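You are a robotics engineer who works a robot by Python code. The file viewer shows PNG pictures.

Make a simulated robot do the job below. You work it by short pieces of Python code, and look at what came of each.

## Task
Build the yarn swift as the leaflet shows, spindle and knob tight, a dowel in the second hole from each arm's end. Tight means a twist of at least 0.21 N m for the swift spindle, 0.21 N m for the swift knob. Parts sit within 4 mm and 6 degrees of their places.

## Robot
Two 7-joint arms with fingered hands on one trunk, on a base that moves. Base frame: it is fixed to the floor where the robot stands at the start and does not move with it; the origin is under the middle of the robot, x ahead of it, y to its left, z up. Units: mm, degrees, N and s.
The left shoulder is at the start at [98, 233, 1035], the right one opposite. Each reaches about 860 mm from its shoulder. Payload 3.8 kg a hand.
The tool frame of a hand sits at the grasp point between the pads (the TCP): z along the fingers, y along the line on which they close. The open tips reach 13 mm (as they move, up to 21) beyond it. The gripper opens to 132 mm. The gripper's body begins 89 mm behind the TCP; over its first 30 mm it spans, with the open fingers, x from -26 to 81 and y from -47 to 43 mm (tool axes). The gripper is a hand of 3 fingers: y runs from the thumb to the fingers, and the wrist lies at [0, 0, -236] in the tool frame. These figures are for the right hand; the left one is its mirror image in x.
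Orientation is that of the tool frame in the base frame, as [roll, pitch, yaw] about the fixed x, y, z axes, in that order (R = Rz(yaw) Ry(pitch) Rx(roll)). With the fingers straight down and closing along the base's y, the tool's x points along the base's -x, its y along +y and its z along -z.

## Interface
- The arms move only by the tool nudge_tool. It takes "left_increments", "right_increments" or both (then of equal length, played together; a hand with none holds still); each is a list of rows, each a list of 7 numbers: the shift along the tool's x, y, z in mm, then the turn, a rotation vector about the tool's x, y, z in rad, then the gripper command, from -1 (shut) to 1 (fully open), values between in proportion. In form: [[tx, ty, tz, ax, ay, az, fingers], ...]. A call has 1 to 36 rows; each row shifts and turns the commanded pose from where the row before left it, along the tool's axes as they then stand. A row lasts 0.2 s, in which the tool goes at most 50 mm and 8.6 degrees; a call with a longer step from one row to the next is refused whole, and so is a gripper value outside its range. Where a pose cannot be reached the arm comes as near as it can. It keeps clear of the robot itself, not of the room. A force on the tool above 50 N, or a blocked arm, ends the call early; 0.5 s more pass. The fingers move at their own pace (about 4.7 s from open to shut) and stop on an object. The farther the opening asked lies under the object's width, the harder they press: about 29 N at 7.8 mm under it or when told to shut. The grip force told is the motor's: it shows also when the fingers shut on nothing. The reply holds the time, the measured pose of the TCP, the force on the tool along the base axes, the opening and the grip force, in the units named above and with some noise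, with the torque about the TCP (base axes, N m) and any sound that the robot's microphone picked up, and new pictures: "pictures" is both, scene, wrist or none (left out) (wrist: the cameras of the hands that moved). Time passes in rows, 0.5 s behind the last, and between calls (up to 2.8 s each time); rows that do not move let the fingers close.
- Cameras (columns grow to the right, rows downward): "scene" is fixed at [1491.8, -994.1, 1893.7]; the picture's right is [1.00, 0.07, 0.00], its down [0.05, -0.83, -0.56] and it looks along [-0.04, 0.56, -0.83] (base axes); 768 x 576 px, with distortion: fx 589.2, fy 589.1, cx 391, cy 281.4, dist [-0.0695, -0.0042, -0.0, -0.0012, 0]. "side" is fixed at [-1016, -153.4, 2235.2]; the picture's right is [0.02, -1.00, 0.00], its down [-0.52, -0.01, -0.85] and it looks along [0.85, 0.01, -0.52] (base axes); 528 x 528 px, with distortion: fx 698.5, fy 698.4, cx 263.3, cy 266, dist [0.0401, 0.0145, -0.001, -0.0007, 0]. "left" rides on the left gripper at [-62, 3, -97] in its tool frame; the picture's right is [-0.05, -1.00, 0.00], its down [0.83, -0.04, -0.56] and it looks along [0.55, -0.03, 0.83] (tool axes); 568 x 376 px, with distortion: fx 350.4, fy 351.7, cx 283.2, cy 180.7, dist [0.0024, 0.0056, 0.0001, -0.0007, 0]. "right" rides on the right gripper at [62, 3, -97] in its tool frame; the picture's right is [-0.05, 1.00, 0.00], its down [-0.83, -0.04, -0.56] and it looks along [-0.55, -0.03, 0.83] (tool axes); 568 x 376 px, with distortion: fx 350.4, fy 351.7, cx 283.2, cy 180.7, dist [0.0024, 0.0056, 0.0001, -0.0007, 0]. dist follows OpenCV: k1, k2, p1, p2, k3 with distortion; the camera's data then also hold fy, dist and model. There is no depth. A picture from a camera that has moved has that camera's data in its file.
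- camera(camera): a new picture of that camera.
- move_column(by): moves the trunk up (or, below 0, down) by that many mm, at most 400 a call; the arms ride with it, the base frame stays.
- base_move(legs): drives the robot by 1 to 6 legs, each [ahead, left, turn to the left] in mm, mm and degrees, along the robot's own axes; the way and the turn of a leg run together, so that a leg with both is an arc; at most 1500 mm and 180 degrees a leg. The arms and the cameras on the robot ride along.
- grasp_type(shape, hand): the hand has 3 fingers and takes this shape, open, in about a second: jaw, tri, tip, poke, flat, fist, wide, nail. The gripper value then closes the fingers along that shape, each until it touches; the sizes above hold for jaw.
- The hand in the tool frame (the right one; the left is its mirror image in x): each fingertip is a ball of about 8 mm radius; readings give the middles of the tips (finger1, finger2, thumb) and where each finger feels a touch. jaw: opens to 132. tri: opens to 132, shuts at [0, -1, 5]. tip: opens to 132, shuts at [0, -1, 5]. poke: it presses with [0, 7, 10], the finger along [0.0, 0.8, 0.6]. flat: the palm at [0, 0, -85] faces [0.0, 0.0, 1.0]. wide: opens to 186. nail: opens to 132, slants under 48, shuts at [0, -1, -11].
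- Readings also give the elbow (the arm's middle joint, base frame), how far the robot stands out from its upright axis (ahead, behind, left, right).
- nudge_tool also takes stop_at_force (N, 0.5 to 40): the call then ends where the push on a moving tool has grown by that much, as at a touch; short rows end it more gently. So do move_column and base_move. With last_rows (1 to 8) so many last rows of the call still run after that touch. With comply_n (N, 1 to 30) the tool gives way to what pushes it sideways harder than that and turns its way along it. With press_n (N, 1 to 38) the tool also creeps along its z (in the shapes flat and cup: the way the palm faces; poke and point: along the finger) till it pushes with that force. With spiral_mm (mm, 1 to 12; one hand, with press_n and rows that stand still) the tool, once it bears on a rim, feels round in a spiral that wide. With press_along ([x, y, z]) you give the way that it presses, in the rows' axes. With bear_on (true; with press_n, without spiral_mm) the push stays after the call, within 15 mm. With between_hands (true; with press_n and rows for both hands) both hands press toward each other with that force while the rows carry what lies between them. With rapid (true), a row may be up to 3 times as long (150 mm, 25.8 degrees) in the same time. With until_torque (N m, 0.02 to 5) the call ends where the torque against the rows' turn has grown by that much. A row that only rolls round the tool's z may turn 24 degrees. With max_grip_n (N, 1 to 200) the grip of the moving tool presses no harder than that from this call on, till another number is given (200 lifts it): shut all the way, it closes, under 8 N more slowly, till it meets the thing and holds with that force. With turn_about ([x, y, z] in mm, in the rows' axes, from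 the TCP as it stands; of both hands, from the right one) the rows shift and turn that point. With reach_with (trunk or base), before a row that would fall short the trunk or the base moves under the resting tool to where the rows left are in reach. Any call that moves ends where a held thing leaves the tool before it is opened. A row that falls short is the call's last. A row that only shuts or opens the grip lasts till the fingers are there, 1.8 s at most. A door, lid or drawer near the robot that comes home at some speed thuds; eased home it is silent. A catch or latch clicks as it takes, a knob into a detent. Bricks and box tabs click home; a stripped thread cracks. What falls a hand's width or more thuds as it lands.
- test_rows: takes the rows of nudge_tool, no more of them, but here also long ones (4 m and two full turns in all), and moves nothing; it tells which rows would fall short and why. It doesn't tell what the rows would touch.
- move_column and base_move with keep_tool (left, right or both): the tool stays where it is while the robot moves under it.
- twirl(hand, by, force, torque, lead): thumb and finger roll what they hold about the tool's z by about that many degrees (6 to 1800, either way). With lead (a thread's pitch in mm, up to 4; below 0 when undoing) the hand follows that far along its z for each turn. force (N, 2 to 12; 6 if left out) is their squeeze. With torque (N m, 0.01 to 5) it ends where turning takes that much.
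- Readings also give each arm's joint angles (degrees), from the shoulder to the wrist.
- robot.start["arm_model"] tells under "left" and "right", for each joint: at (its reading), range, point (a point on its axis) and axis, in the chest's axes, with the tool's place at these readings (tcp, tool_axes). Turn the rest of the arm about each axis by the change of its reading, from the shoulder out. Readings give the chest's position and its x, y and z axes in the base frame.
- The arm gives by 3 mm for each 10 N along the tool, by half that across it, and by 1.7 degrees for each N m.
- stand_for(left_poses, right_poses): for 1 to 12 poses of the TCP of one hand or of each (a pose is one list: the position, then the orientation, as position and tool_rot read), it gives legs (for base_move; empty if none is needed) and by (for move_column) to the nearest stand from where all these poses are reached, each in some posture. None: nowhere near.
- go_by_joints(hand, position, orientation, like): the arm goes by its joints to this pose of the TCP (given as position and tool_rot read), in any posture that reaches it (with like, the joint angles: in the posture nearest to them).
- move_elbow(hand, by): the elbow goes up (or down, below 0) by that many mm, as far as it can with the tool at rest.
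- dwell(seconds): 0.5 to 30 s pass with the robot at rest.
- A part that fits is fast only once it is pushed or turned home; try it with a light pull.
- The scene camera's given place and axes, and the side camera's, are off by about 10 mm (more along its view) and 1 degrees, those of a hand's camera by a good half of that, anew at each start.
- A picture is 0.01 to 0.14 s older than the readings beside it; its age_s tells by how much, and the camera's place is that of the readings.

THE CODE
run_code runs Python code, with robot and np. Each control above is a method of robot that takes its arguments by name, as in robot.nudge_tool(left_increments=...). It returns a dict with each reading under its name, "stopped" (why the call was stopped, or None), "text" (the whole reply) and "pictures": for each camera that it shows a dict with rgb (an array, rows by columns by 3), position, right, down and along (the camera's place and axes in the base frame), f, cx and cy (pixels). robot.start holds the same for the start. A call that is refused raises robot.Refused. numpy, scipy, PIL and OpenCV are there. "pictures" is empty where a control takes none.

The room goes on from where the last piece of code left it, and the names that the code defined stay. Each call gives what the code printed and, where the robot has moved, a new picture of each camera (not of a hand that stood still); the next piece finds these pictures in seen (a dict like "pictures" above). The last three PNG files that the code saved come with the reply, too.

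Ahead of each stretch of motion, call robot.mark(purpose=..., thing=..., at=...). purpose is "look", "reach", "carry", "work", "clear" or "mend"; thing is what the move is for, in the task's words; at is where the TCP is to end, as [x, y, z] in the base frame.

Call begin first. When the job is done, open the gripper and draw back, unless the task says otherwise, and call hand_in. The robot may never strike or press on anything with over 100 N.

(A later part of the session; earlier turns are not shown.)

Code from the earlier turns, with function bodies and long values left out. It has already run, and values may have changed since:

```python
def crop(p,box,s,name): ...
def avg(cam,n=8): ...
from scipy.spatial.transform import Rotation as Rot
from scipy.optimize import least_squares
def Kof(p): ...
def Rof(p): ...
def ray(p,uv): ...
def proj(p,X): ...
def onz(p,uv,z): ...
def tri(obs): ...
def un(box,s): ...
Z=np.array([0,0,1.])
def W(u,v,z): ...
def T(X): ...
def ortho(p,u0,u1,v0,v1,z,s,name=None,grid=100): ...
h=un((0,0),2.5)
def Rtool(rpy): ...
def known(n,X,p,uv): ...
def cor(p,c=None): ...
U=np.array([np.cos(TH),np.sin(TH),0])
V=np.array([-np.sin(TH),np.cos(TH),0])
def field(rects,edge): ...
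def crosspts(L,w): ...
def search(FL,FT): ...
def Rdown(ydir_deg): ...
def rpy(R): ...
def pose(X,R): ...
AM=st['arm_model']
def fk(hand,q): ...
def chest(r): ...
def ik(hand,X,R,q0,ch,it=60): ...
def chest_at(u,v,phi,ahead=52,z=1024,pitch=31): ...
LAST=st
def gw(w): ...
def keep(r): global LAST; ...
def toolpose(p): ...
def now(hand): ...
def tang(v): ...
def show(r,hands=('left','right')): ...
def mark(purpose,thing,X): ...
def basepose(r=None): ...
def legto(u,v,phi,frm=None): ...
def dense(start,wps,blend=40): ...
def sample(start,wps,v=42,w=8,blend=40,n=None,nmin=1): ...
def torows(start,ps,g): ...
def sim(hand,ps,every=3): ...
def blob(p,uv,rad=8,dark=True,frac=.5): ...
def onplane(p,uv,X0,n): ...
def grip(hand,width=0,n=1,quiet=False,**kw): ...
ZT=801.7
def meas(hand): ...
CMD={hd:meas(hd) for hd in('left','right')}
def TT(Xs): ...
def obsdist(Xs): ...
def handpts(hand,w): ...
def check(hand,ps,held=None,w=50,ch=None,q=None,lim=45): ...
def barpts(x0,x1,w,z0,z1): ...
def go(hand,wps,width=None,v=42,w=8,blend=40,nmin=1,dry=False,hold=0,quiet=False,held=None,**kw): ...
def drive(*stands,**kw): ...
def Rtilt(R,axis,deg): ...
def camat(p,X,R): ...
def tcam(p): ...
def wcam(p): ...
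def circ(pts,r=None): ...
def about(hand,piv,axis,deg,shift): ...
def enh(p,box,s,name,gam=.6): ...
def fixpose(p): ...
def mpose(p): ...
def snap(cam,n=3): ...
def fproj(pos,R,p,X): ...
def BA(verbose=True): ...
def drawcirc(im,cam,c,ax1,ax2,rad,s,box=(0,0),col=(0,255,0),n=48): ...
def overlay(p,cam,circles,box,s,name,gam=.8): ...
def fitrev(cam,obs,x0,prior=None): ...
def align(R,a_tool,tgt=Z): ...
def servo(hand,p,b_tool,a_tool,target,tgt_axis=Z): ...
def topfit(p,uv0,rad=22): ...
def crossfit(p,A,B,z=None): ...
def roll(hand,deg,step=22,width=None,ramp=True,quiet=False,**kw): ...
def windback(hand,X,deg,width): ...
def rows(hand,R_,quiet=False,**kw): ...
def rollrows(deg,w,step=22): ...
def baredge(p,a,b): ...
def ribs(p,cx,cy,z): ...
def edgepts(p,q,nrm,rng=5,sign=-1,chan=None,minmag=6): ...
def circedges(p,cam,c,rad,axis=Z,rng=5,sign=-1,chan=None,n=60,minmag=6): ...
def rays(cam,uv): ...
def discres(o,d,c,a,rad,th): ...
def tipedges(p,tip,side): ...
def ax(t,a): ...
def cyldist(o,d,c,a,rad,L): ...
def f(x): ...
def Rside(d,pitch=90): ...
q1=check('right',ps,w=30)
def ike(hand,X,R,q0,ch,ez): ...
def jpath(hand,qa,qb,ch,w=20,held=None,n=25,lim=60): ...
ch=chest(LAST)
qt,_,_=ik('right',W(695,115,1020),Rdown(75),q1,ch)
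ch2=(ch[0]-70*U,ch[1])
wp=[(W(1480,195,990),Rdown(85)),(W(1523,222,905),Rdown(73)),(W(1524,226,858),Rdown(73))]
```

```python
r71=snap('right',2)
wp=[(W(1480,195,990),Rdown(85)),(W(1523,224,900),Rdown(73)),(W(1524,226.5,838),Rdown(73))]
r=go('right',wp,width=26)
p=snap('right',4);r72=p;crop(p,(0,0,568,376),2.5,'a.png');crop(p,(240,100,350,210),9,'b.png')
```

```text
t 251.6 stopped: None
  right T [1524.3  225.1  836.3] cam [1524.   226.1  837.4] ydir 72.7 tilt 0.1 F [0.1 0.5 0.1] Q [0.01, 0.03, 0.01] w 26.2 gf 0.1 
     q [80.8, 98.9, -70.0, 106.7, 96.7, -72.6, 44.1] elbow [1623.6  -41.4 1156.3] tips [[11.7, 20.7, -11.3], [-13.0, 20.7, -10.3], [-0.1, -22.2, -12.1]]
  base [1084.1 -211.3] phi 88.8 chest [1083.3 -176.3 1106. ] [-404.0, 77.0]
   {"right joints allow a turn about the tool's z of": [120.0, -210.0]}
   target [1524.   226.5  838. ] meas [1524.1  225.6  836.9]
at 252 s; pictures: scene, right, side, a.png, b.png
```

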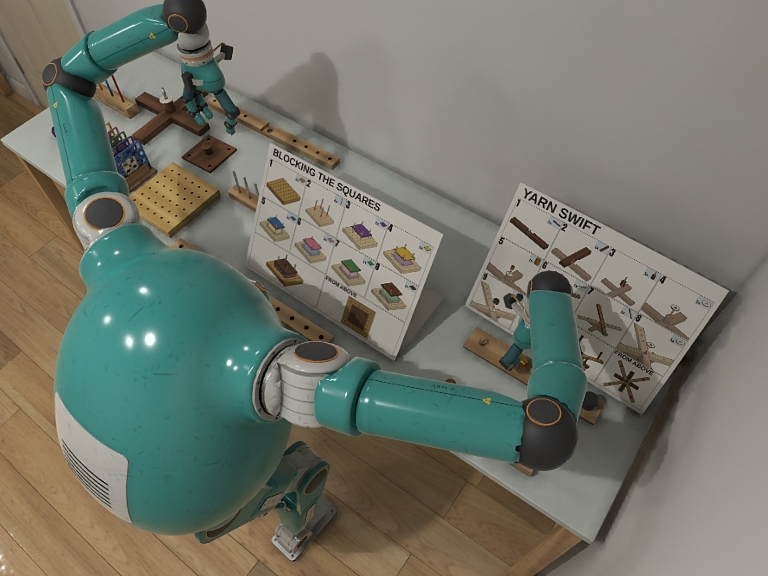

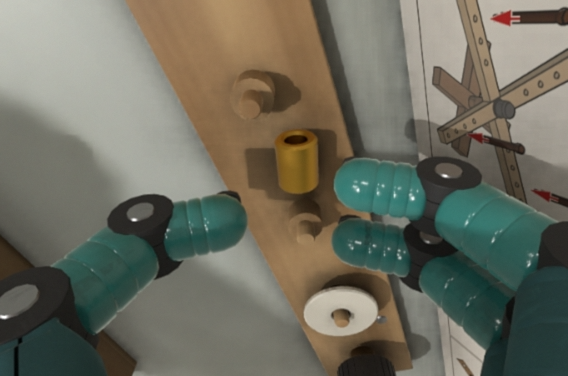

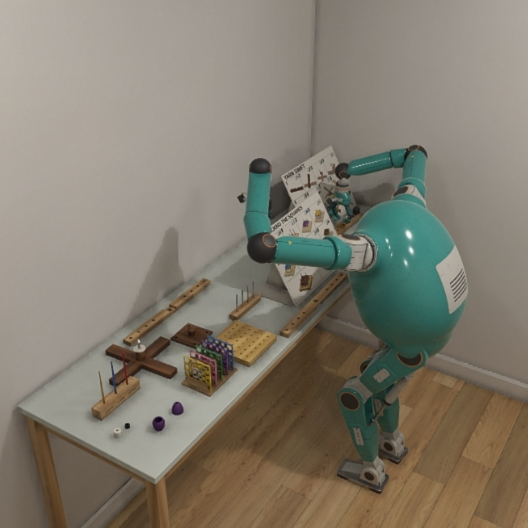

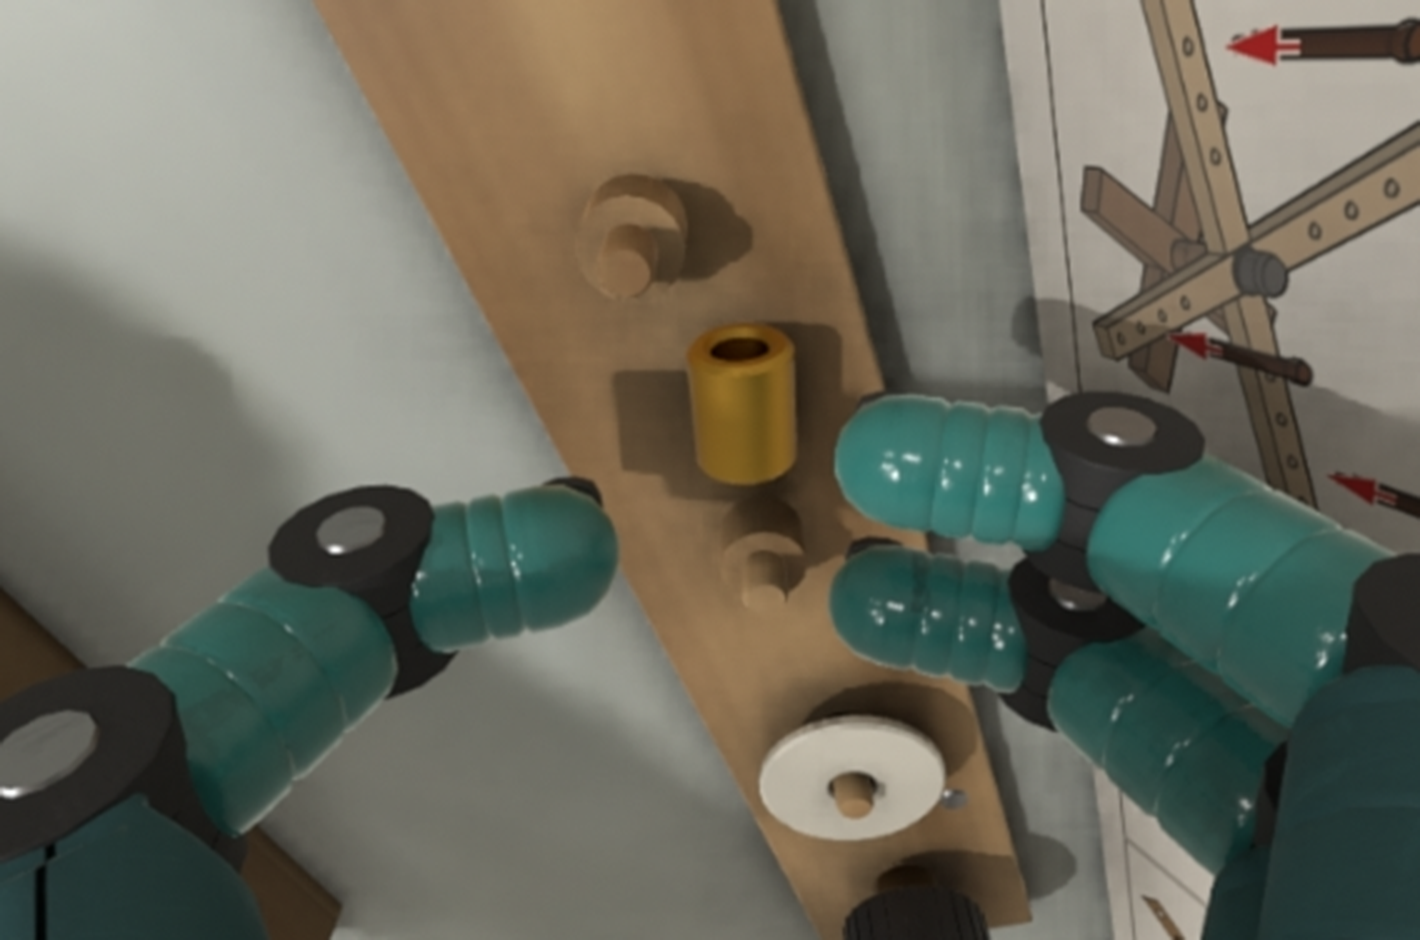

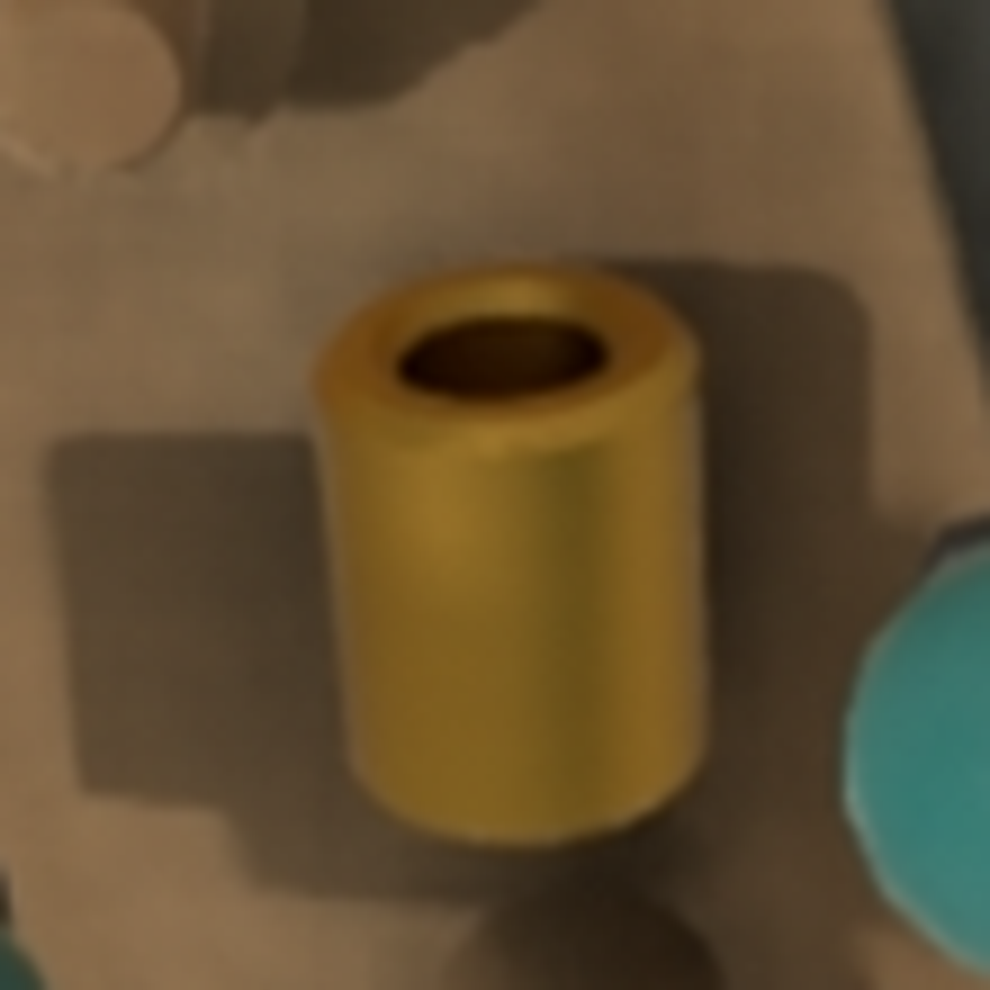

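```python
u_=un((240,100,350,210),9);cm=cor(p);X,R=toolpose(p)
pts=[(318,430),(333,590),(349,750),(702,400),(706,570),(709,720),(400,822),(520,848),(650,808),(345,320),(420,277),(510,263),(610,272),(675,310)]
D=np.array([ray(cm,u_(*q))[1] for q in pts])
for hb in (6.5,8,9.5):
    def f(x):
        c=W(x[0],x[1],ZT+hb+x[3]);a=np.cos(x[2])*U+np.sin(x[2])*V
        return cyldist(np.array(cm['position']),D,c,a,x[3]-.8,x[4]-1.6)-.8
    s=least_squares(f,[1525,229,-.3,7.7,20],diff_step=1e-5,x_scale=[1,1,.05,1,1]);c=W(s.x[0],s.x[1],ZT+hb+s.x[3])
    print(hb,s.x.round(2).tolist(),np.degrees(s.x[2]),abs(s.fun).max(),'tool',R.T@(c-X))
    if hb==8: SP=c;spx=s.x
print('back edge',[T(onz(cm,h(*a),ZT+8)) for a in[(780,10),(860,300),(1030,915)]],'front',[T(onz(cm,h(*a),ZT+8)) for a in[(315,5),(560,455)]])
print('tips',[onz(tcam(p),h(*a),-11) for a in[(900,460),(885,603),(545,555)]])
```

```text
6.5 [1524.28, 228.65, -0.27, 8.07, 20.26] -15.607611425422482 0.19928922487055134 tool [ 0.8  3.  20.6]
8 [1523.48, 228.88, -0.27, 7.97, 20.02] -15.597297121929174 0.19589327567165038 tool [ 1.6  2.9 19.2]
9.5 [1522.68, 229.11, -0.27, 7.88, 19.78] -15.585410188722111 0.19167326950711616 tool [ 2.5  2.9 17.8]
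back edge [array([1474.6,  250.4,  809.7]), array([1516.7,  250.2,  809.7]), array([1700.2,  249.2,  809.7])] front [array([1454.2,  194.8,  809.7]), array([1527.2,  194.7,  809.7])]
tips [array([ 11.,  21., -11.]), array([-12. ,  20.8, -11. ]), array([ -2. , -23.4, -11. ])]
at 252 s; pictures: none, as the robot has not moved
```

```python
Xn,Rn=servo('right',p,np.array([-0.2,0.3,0]),None,np.r_[SP[:2]+.2*U[:2],808]);Rn=Rtilt(Rn,Z,1.6)
r=go('right',[(Xn+14*Z,Rn),(Xn,Rn)],v=8,blend=8,stop_at_force=4)
if not r['stopped']:
    r=rows('right',[[0,0,0,0,0,0,26]]*5,press_n=2.5)
p=snap('right',3);r73=p;crop(p,(190,110,400,300),5.5,'a.png')
```

```text
t 253.3 stopped: None
  right T [1521.7  228.5  808.5] cam [1523.1  229.1  809. ] ydir 74.7 tilt 0.2 F [-0.1 -0.4 -0.4] Q [-0.01, 0.01, 0.01] w 26.2 gf 0.2 
     q [81.6, 96.6, -75.1, 105.3, 94.9, -68.8, 42.7] elbow [1623.1  -33.8 1150.2] tips [[11.7, 20.7, -11.3], [-13.0, 20.7, -10.3], [-0.1, -22.2, -12.1]]
  base [1084.1 -211.3] phi 88.8 chest [1084.8 -178.3 1106.6] [-404.0, 77.0]
   {"right joints allow a turn about the tool's z of": [130.0, -210.0]}
   target [1523.3  229.5  809.1] meas [1522.4  228.8  808.8]
t 254.8 stopped: None
  right T [1523.3  229.2  805.6] cam [1523.1  230.7  804.8] ydir 74.6 tilt 0.1 F [0.2 0.2 3. ] Q [0.04, -0.03, 0.0] w 26.3 gf 0.1 
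     q [81.2, 96.2, -75.2, 105.1, 94.4, -68.2, 42.9] elbow [1623.5  -29.4 1150.2] tips [[11.7, 20.7, -11.3], [-11.3, 20.6, -11.3], [-0.1, -22.2, -12.1]]
  base [1084.1 -211.3] phi 88.8 chest [1084.6 -178.6 1106.6] [-404.0, 77.0]
   {'left_mean force': [-0.12, 0.13, 0.0], 'right_mean force': [-0.02, -0.14, 0.88], 'right_touch': [[13.3, 15.7, -2.8], [-10.8, 17.4, -3.5], None], "right joints allow a turn about the tool's z of": [130.0, -210.0]}
at 255 s; pictures: scene, right, side, a.png
```

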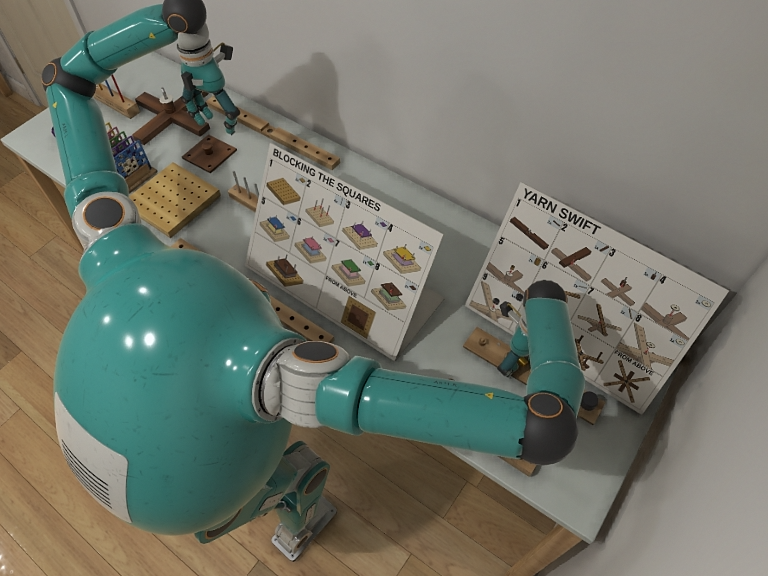

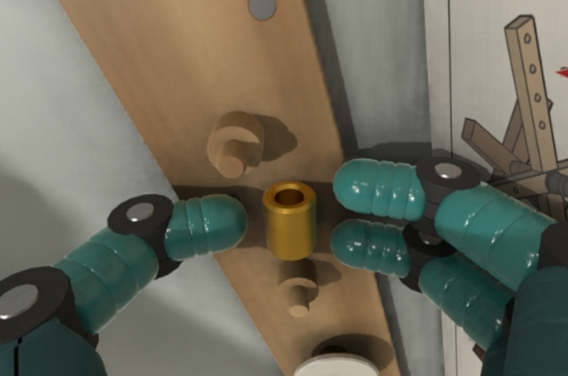

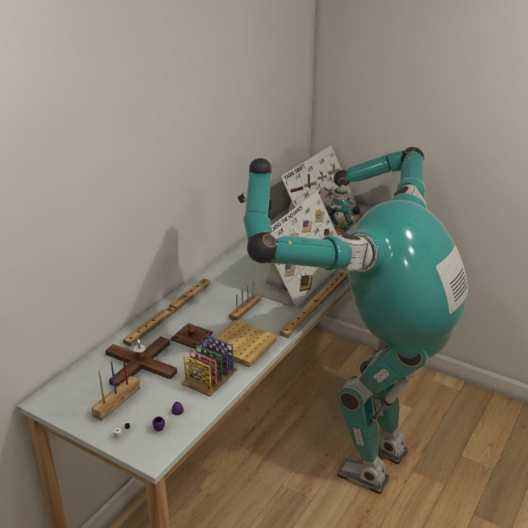

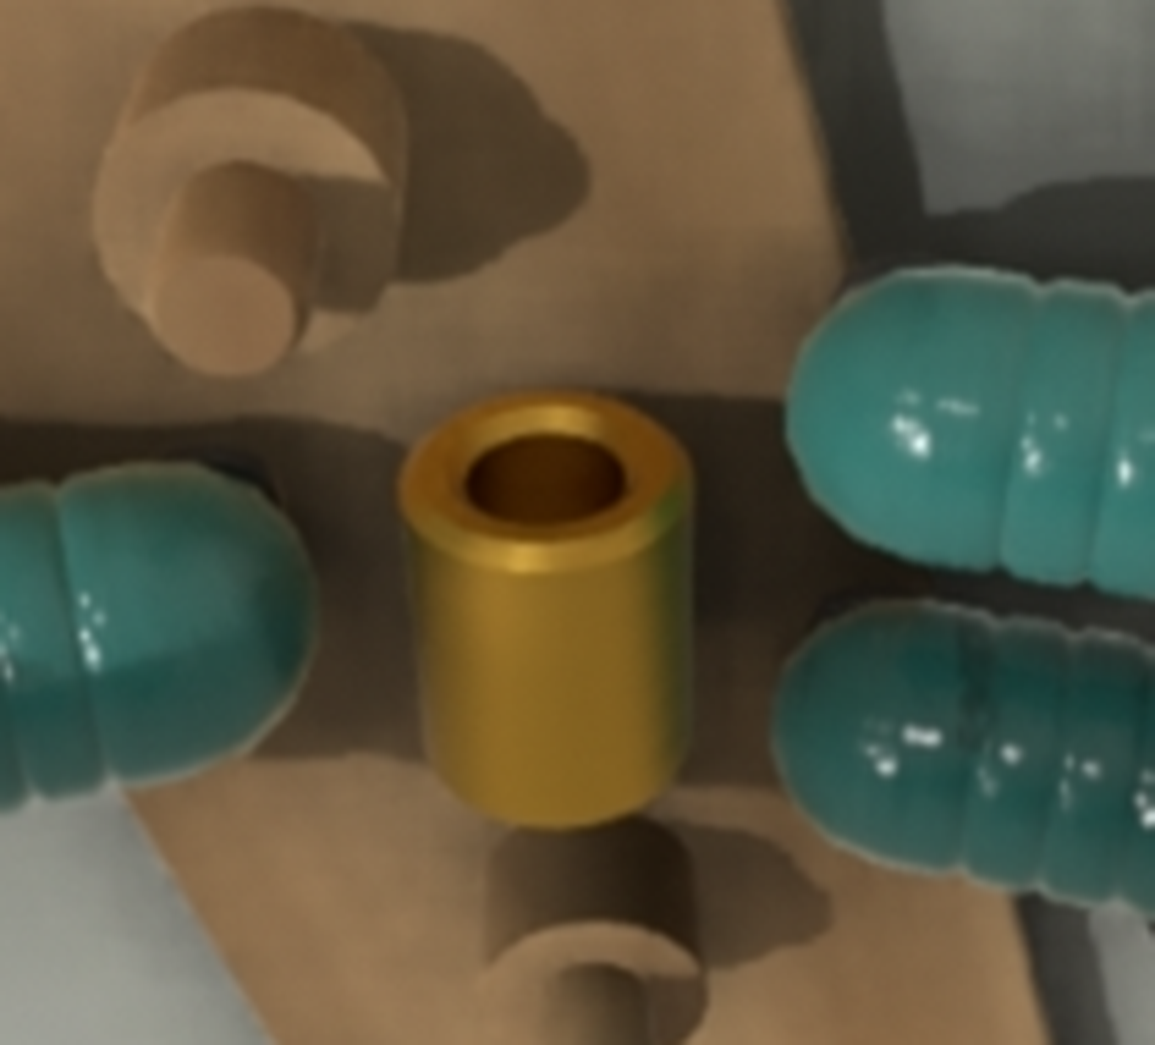

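```python
u_=un((190,110,400,300),5.5);tc=tcam(p);o=np.array(tc['position'])
def spfit(tc,uvs,x0,face=None):
    D=np.array([ray(tc,q)[1] for q in uvs]);o=np.array(tc['position'])
    def ax_(x): a=np.array([1,np.tan(np.radians(x[3])),np.tan(np.radians(x[4]))]);return a/np.linalg.norm(a)
    def f(x):
        r=list(cyldist(o,D,x[:3],ax_(x),7.2,18.4)-.8)
        for uv,s_,rad in face or []:
            c=x[:3]+s_*ax_(x);r.append(.6*(np.linalg.norm(onplane(tc,uv,c,ax_(x))-c)-rad))
        return np.r_[r,.1*(x[2]-x0[2]),.03*x[4]]
    s=least_squares(f,x0,diff_step=None,x_scale=[1,1,1,3,3],jac='3-point');return s.x,ax_(s.x),s.fun
x,a,e_=spfit(tc,[u_(*q) for q in[(403,530),(412,620),(423,720),(694,490),(693,600),(692,715),(470,805),(555,829),(640,803),(440,425),(545,391),(650,420)]],[0,0,-11.5,0,0]);print(x,abs(e_).max())
def ballfit(pts,z):
    D=np.array([ray(tc,u_(*q))[1] for q in pts]);s=least_squares(lambda x:np.linalg.norm(np.cross(np.r_[x[:2],z]-o,D),axis=1)-x[2],[*onz(tc,u_(*np.mean(pts,0)),z)[:2],7]);return s.x
print(ballfit([(930,267),(850,295),(800,360),(787,425),(820,505),(880,550)],-12),ballfit([(910,599),(830,630),(785,685),(772,735),(800,815),(870,862)],-12),ballfit([(160,462),(250,490),(305,555),(318,610),(285,705),(210,762)],-13))
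```

```text
[ -1.4  -0.2 -12.1  -0.1  -4. ] 0.12067244108354908
[11.2 20.8  7.8] [-12.1  21.    8. ] [ -0.2 -22.3   8.7]
at 255 s; pictures: none, as the robot has not moved
```

```python
r=rows('right',[[-1.1,0,0,0,0,0,26]]+[[0,0,0,0,0,0,0]]*3,press_n=2,max_grip_n=7)
p=snap('right',3);r74=p;crop(p,(190,110,400,300),5.5,'a.png')
```

```text
t 256.6 stopped: None
  right T [1523.3  228.8  805.8] cam [1523.7  230.6  804.9] ydir 74.7 tilt 0.1 F [-0.1  0.1  2. ] Q [0.02, 0.02, 0.0] w 10.9 gf 4.6 
     q [81.2, 96.3, -75.1, 104.9, 94.6, -68.3, 42.5] elbow [1623.5  -29.4 1150.2] tips [[12.1, 12.5, -11.0], [-12.0, 12.2, -11.0], [0.3, -15.3, -11.5]]
  base [1084.1 -211.3] phi 88.8 chest [1084.7 -178.5 1106.6] [-404.0, 77.0]
   {'left_mean force': [0.01, 0.38, -0.17], 'right_mean force': [0.02, 0.09, 1.68], 'right_touch': [[8.2, 8.0, -10.3], [-10.9, 7.4, -10.3], [-0.7, -8.6, -11.0]], "right joints allow a turn about the tool's z of": [130.0, -210.0]}
at 257 s; pictures: scene, right, side, a.png
```

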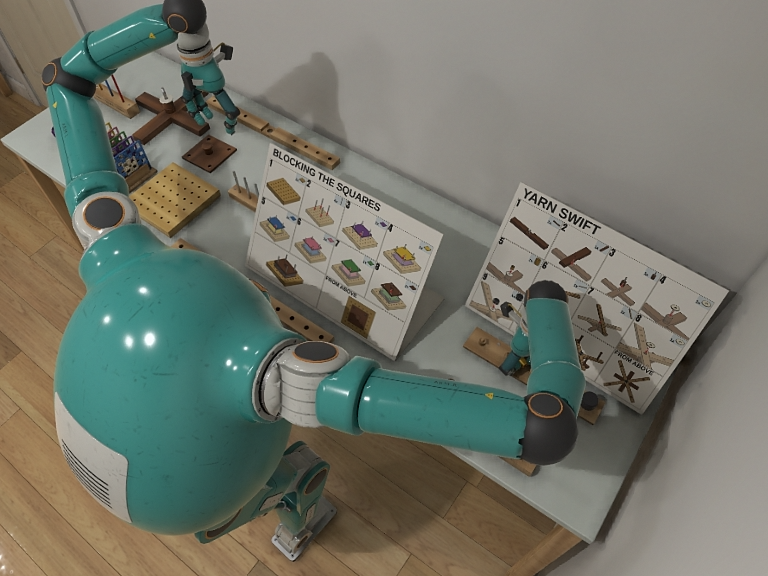

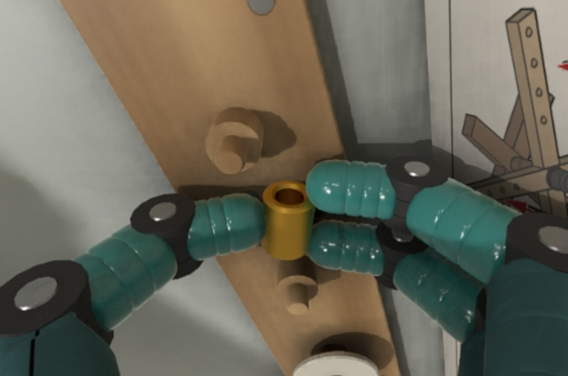

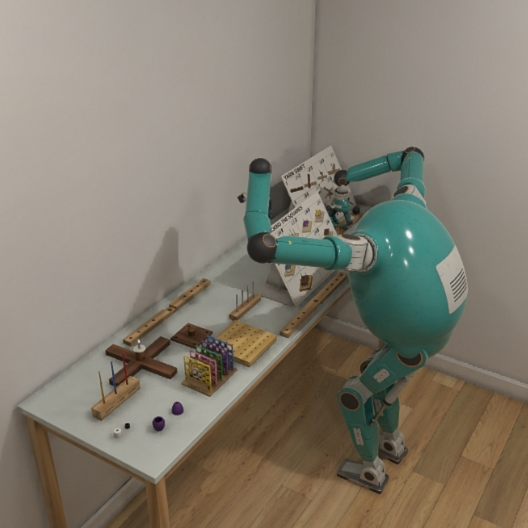

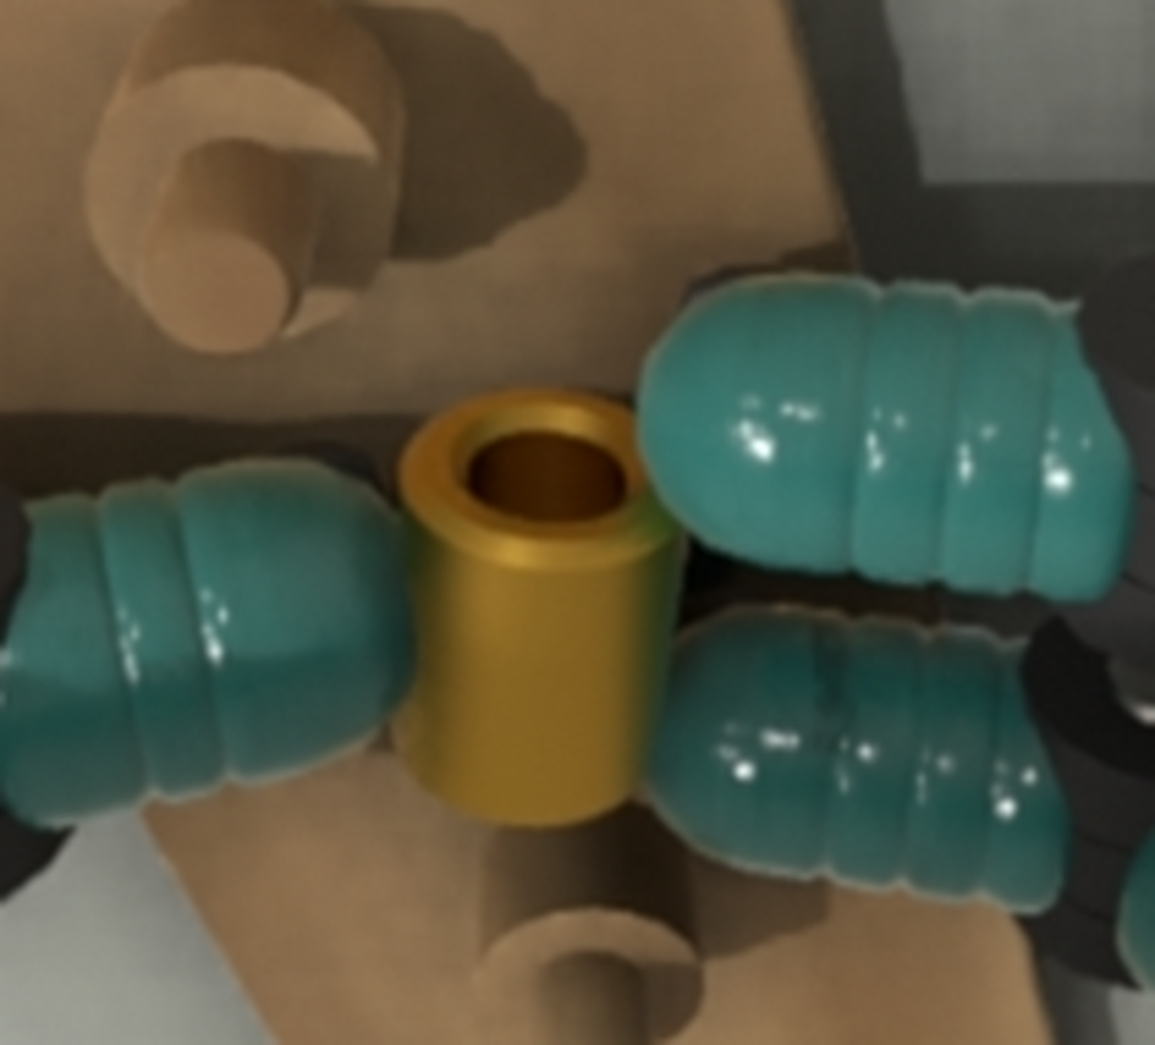

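```python
mark('carry','spacer',W(337,352,895))
r=rows('right',[[0,0,-3,0,0,0,0]]+[[0,-.6,-8,0,0,0,0]]*4)
p=snap('right',3);r75=p;crop(p,(190,110,400,300),5.5,'a.png')
```

```text
t 258.0 stopped: None
  right T [1523.3  227.   839.9] cam [1523.8  227.8  840.7] ydir 74.7 tilt 0.1 F [0.  0.  0.2] Q [0.03, 0.02, -0.01] w 11.0 gf 5.2 
     q [83.4, 98.9, -72.7, 106.5, 97.0, -72.5, 42.2] elbow [1627.9  -40.5 1162.6] tips [[12.1, 12.5, -11.0], [-12.0, 12.2, -11.0], [0.3, -15.3, -11.5]]
  base [1084.1 -211.3] phi 88.8 chest [1084.7 -178.4 1106.6] [-405.0, 77.0]
   {'right_touch': [[7.0, 8.2, -10.8], [-10.9, 6.4, -11.4], [-1.0, -9.1, -10.5]], "right joints allow a turn about the tool's z of": [130.0, -210.0]}
at 258 s; pictures: scene, right, side, a.png
```

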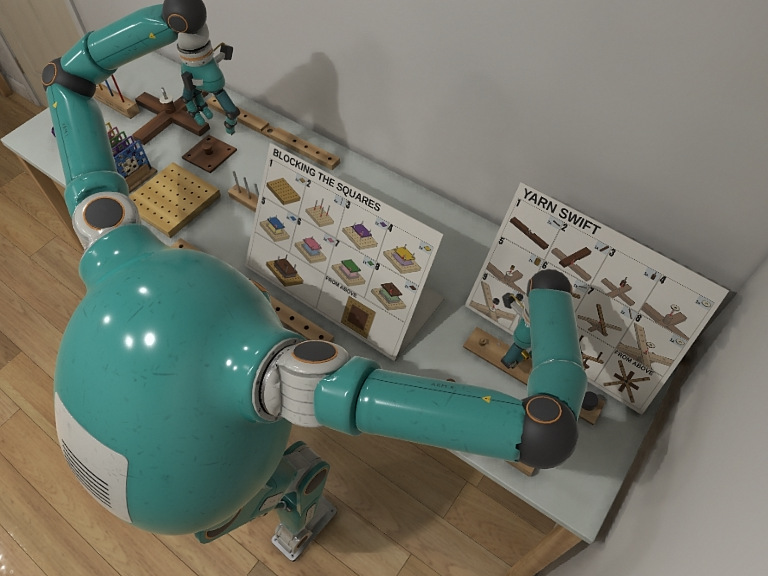

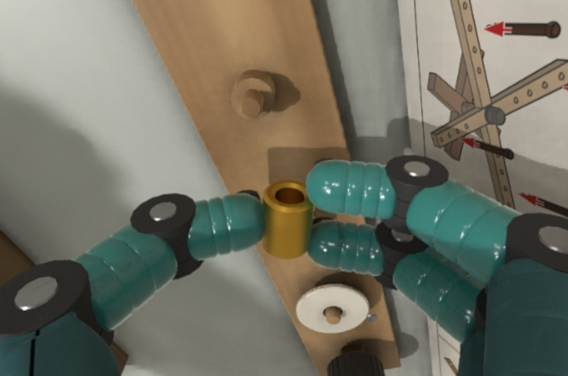

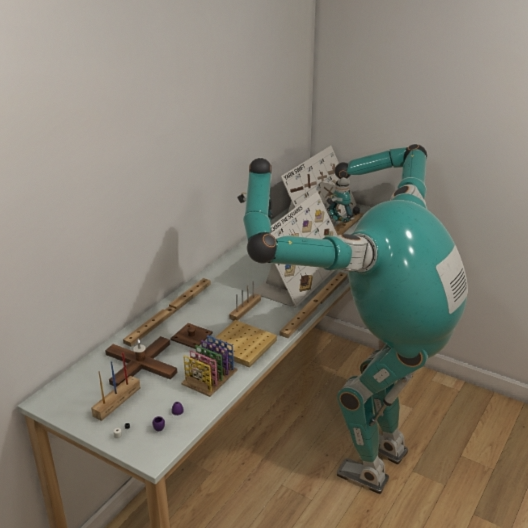

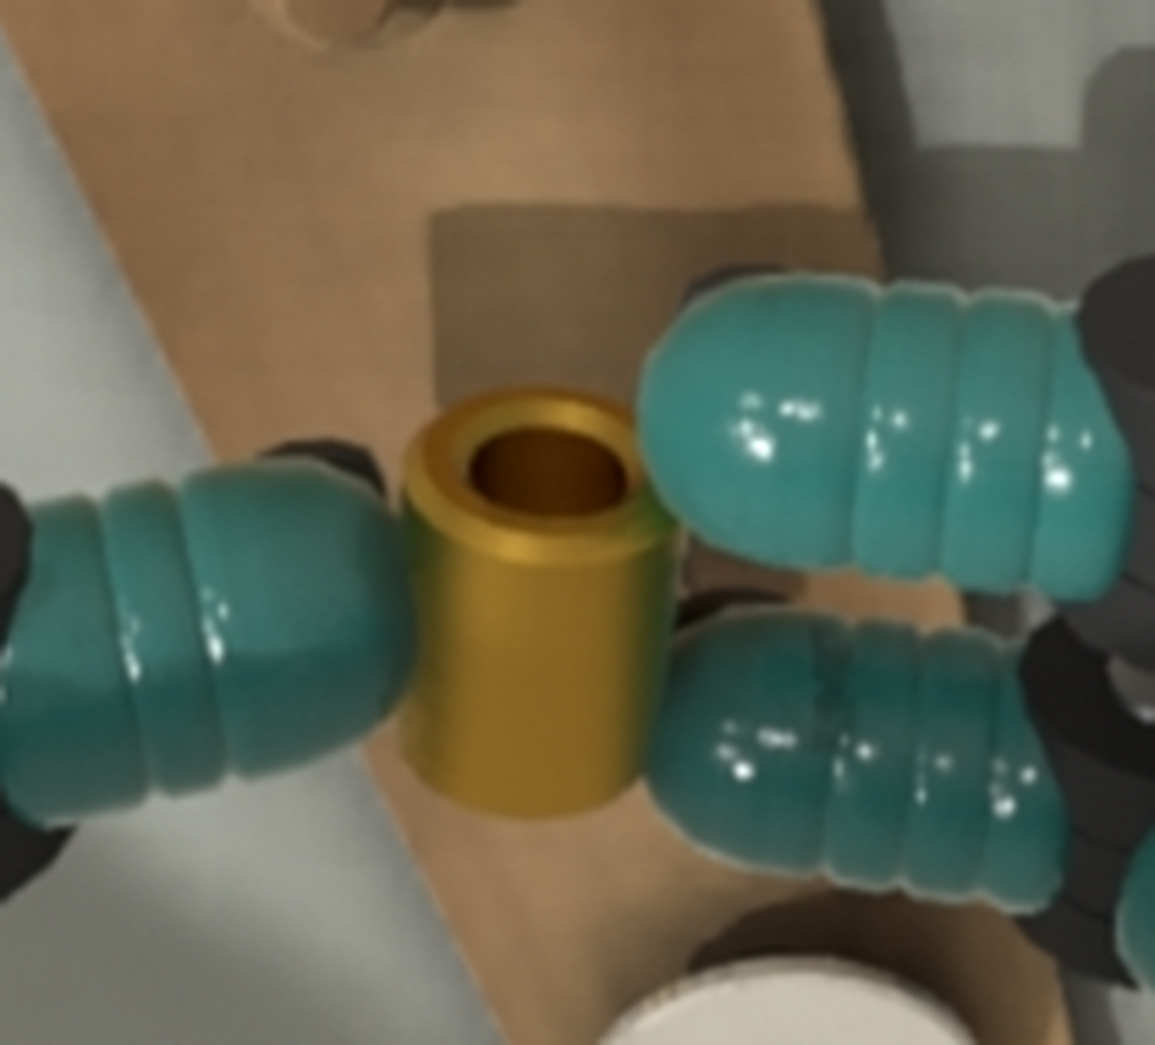

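```python
wp=[(W(1520,215,905),Rdown(75)),(W(1485,185,985),Rdown(75)),(W(1385,105,1020),Rdown(75))]
go('right',wp,dry=True)
r=go('right',wp,v=36)
p=snap('right',3);r76=p;crop(p,(190,110,400,300),5.5,'a.png')
Xs=CMD['right'][0]+handpts('right',12)[:,:3]@CMD['right'][1].T
print(min((obsdist(Xs-k*U+10*V)['leafB']-handpts('right',12)[:,3]).min() for k in range(0,700,20)))
```

```text
ikerr 0.2 q [105. 106. -55. 136. 119. -96.  73.] elbow [1622.3  -71.7 1212.2] [((21, 0), ('hand', 'pboard')), ((34, 0), ('hand', 'leafY'))]
9 every row is in reach
t 260.4 stopped: None
  right T [1385.4  103.3 1019.2] cam [1386.2  103.9 1019.9] ydir 74.7 tilt 0.2 F [-0.1 -0.3 -0.5] Q [0.01, 0.01, -0.01] w 10.8 gf 5.1 
     q [101.5, 105.9, -50.8, 136.2, 119.5, -96.0, 73.6] elbow [1621.2  -69.9 1210.2] tips [[12.1, 12.5, -11.0], [-12.0, 12.2, -11.0], [0.3, -15.3, -11.5]]
  base [1084.1 -211.3] phi 88.8 chest [1084.7 -178.4 1106.6] [-405.0, 77.0]
   {'right_touch': [[6.8, 8.2, -10.9], [-11.1, 6.0, -11.0], [-1.1, -8.9, -10.3]], "right joints allow a turn about the tool's z of": [100.0, -240.0]}
   target [1385.  105. 1020.] meas [1385.8  103.6 1019.6]
47.32413194045253
at 260 s; pictures: scene, right, side, a.png
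```

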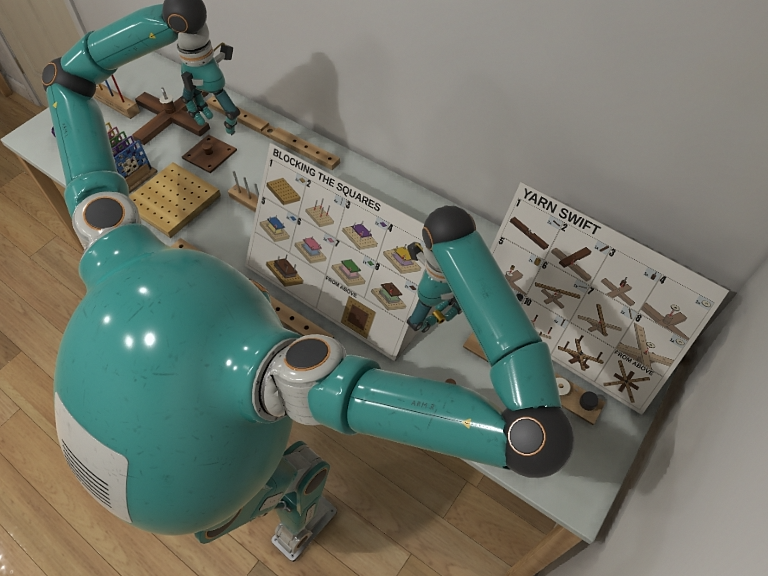

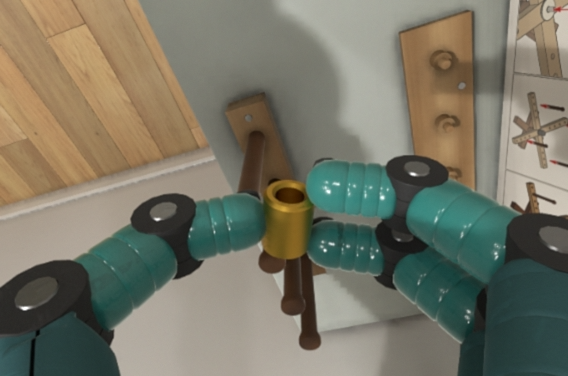

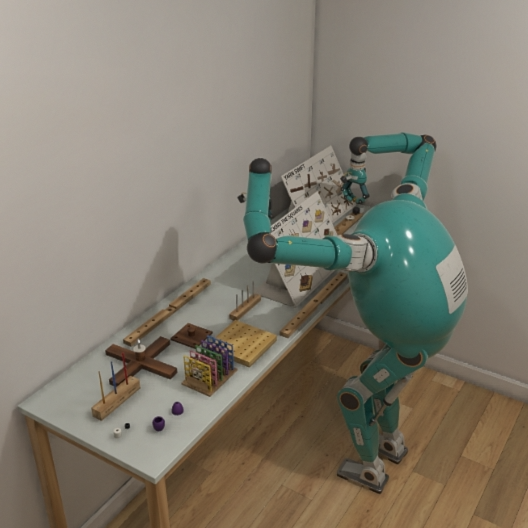

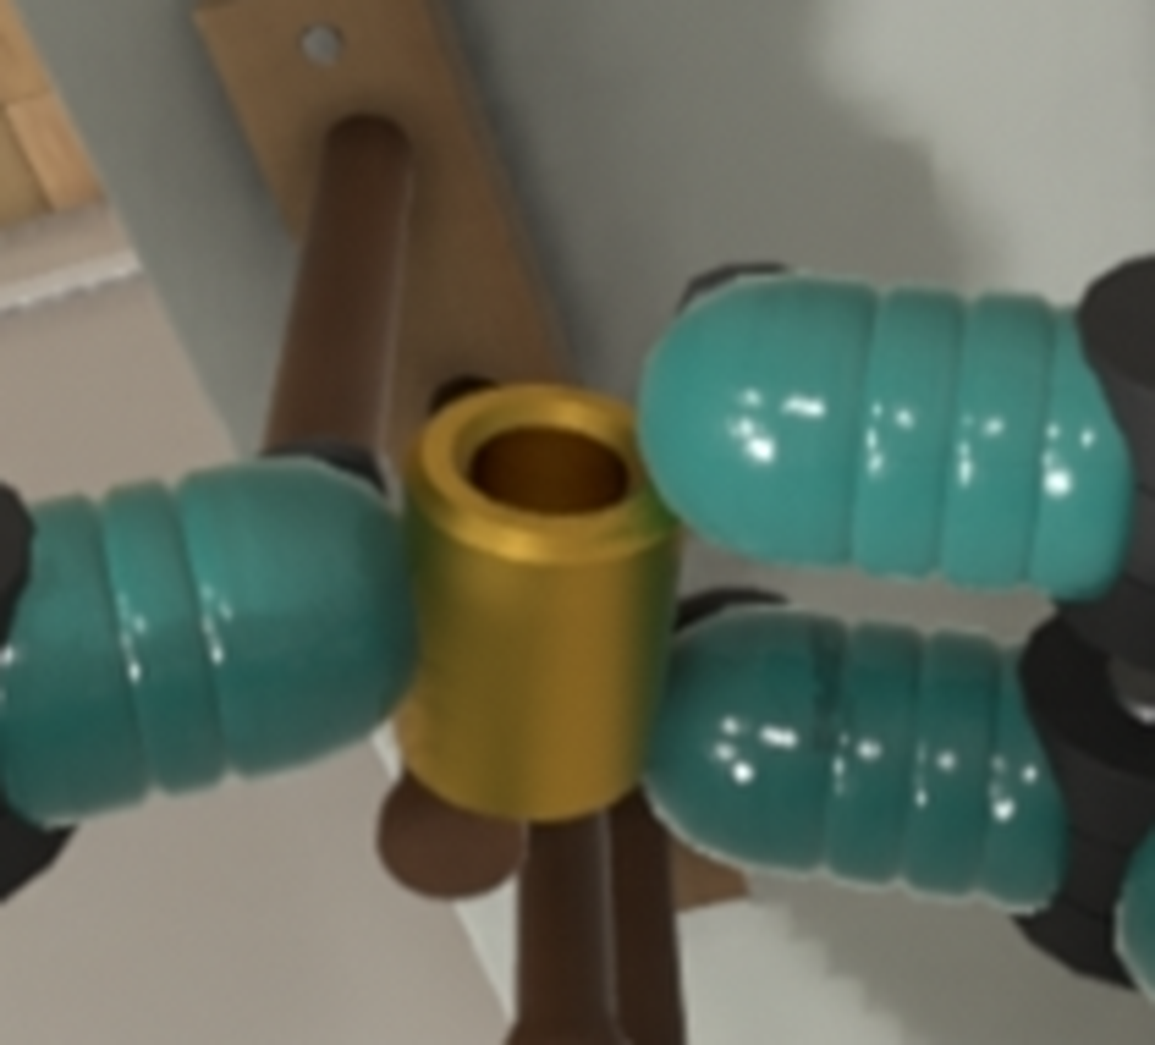

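```python
r=drive((340,-196,90))
p=snap('right',4);r77=p;crop(p,(240,160,340,280),9,'a.png')
ch=chest(LAST)
for ez in (1080,1110):
    q,e,el=ike('right',W(337,352,945),Rside(165),[90,60,-90,100,55,35,110],ch,ez);print(q.round(),e,T(el));jpath('right',LAST['right_joint angles'],q,ch)
```

```text
t 267.1 stopped: None
  left T [  61.1  186.7 1116. ] cam [  63.1  186.6 1117. ] ydir -175.9 tilt 0.2 F [-0.2  0.1  0.3] Q [-0.01, -0.04, -0.02] w 51.9 gf 0.1 
     q [112.2, 89.6, -47.1, 113.7, -59.5, 115.0, -25.5] elbow [-153.2   33.  1213.3] tips [[-12.7, 32.8, 5.1], [11.9, 33.5, 5.4], [0.1, -34.7, 4.4]]
  right T [ 645.1  125.4 1018.6] cam [ 645.9  126.4 1019. ] ydir 76.2 tilt 0.1 F [-0.4  0.6 -0.6] Q [0.01, 0.01, 0.02] w 11.0 gf 5.4 
     q [101.4, 106.0, -50.9, 136.1, 119.5, -95.9, 73.4] elbow [ 884.6  -47.8 1209.9] tips [[12.1, 11.7, -11.2], [-12.0, 12.2, -11.0], [0.3, -15.3, -11.5]]
  base [ 353.8 -193.8] phi 90.0 chest [ 350.3 -163.7 1105.7] [-405.0, 77.0]
   {'right_touch': [[6.8, 6.8, -11.3], [-11.3, 6.5, -11.0], [-0.6, -8.6, -10.8]]}
[ 93.  63. -91. 101.  52.  29. 116.] 3.410605131648481e-13 [ 783.7  137.5 1080. ]
[[646.0, 125.0, 1018.0], [584.0, 220.0, 997.0], [529.0, 304.0, 985.0], [478.0, 368.0, 977.0], [428.0, 400.0, 971.0], [379.0, 396.0, 961.0], [337.0, 352.0, 945.0]] []
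[ 102.   62. -104.  101.   63.   35.  109.] 2.3378415423109792e-14 [ 770.4  148.9 1110. ]
[[646.0, 125.0, 1018.0], [577.0, 215.0, 995.0], [517.0, 296.0, 981.0], [465.0, 357.0, 972.0], [417.0, 391.0, 964.0], [372.0, 389.0, 956.0], [337.0, 352.0, 945.0]] []
at 267 s; pictures: scene, right, left, side, a.png
```

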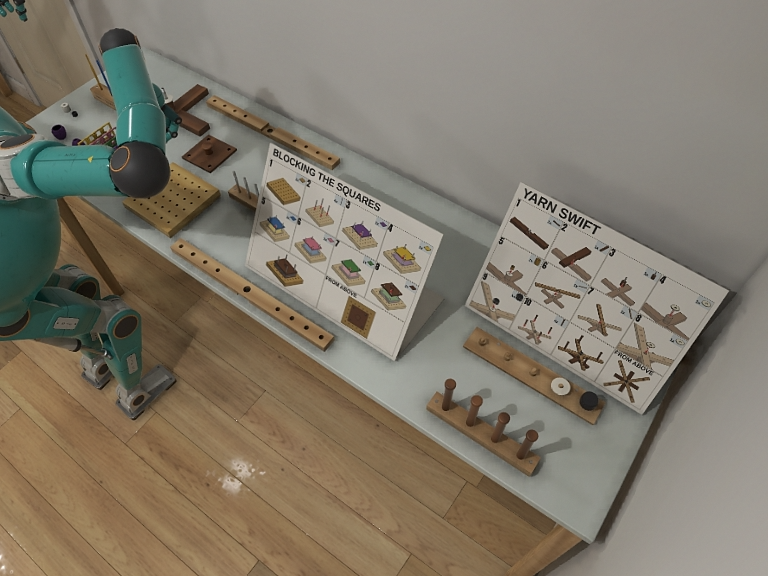

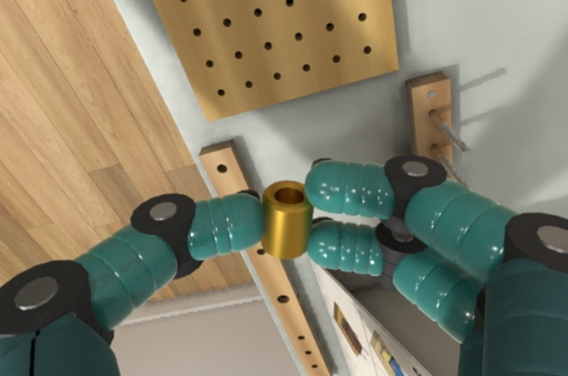

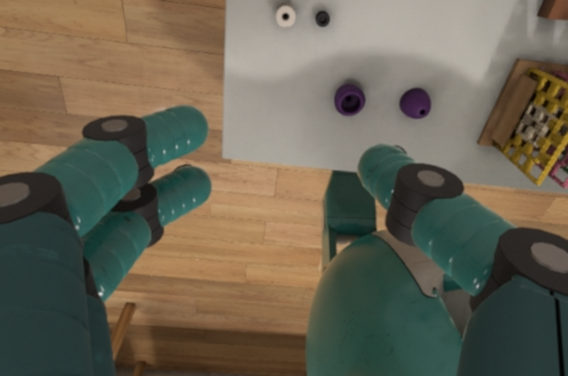

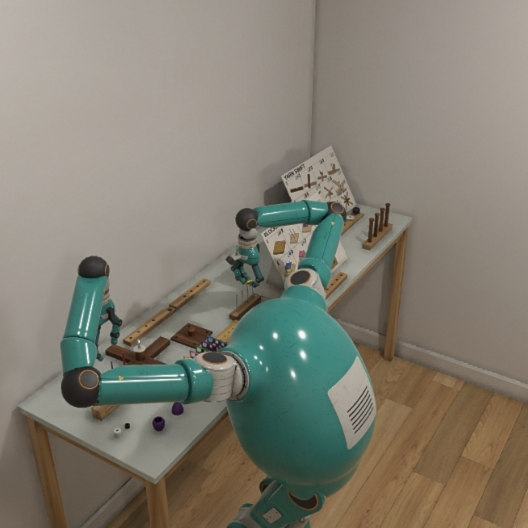

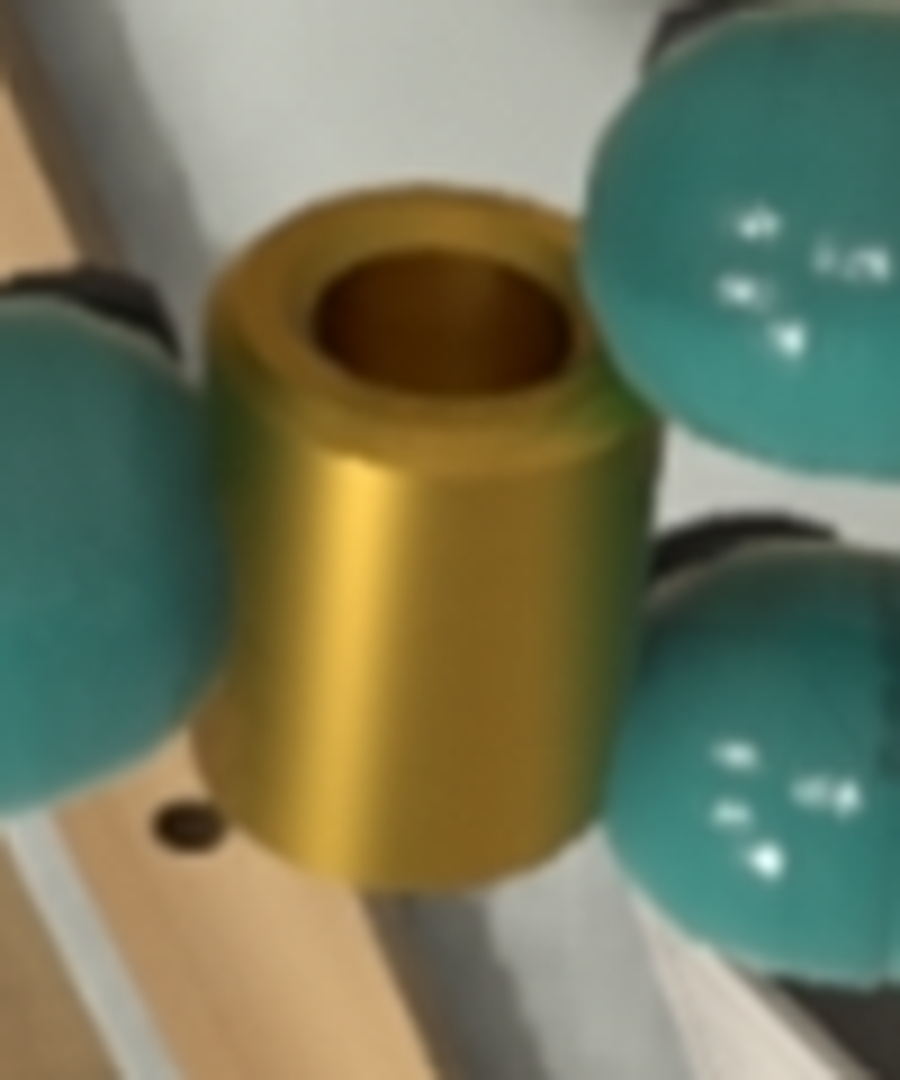

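```python
u_=un((240,160,340,280),9);tc=tcam(p)
sil=[(207,330),(204,380),(190,715),(662,440),(652,540),(280,858),(420,896),(560,852),(240,260),(320,203),(430,184),(540,200)]
face=[(u_(*q),8.9,8) for q in[(330,452),(440,476),(560,468)]]
x,a,e_=spfit(tc,[u_(*q) for q in sil],[-1.5,-1,-11.8,5,0],face);print(x,e_.round(2).tolist())
AS=np.array([1,np.tan(np.radians(x[3])),0]);AS/=np.linalg.norm(AS);CS=np.array([-1.9,x[1],-10.8])
Rn=align(Rside(165),AS);Xn=W(347.3,349.5,943)-Rn@CS
q,e,el=ike('right',Xn,Rn,[90,60,-90,100,55,35,110],ch,1105);print(q.round(),e,T(el));jpath('right',LAST['right_joint angles'],q,ch)
rpy=Rot.from_matrix(Rn).as_euler('xyz',degrees=True);print(rpy,T(Xn))
r=keep(robot.go_by_joints(hand='right',position=[float(v) for v in Xn],orientation=[float(v) for v in rpy],like=[float(v) for v in q]));show(r,['right']);CMD['right']=meas('right') if r['stopped'] else (Xn,Rn)
p=snap('right',4);r78=p;crop(p,(0,0,568,376),2.5,'a.png')
```

```text
[ -2.1  -1.2 -10.6   6.5   0.9] [0.06, 0.08, 0.02, -0.15, 0.01, -0.01, 0.07, -0.05, -0.3, -0.09, 0.07, 0.16, -0.03, -0.04, 0.02, 0.12, 0.03]
[ 100.   62. -101.  101.   61.   34.  104.] 2.2737367544323206e-13 [ 772.5  147.4 1105. ]
[[646.0, 125.0, 1018.0], [578.0, 216.0, 996.0], [519.0, 298.0, 982.0], [468.0, 360.0, 973.0], [419.0, 394.0, 965.0], [374.0, 392.0, 957.0], [337.0, 353.0, 945.0]] []
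[  90.   -83.5 -136.1] [337.1 353.2 945. ]
t 271.0 stopped: None
  right T [338.3 353.5 944.6] cam [338.5 354.  945.9] ydir 75.0 tilt 90.2 F [ 0.4  0.7 -0.3] Q [-0.0, -0.01, 0.0] w 10.5 gf 5.0 
     q [98.1, 62.8, -98.4, 100.9, 59.2, 32.9, 104.7] elbow [ 775.6  148.  1098. ] tips [[12.1, 11.7, -11.2], [-12.0, 12.2, -11.0], [0.1, -14.5, -12.3]]
  base [ 353.9 -193.8] phi 90.0 chest [ 350.5 -162.6 1105. ] [-405.0, 77.0]
   {'right_touch': [[7.9, 7.2, -11.2], [-11.1, 5.4, -10.6], [-1.9, -9.2, -10.1]]}
at 271 s; pictures: scene, right, side, a.png
```

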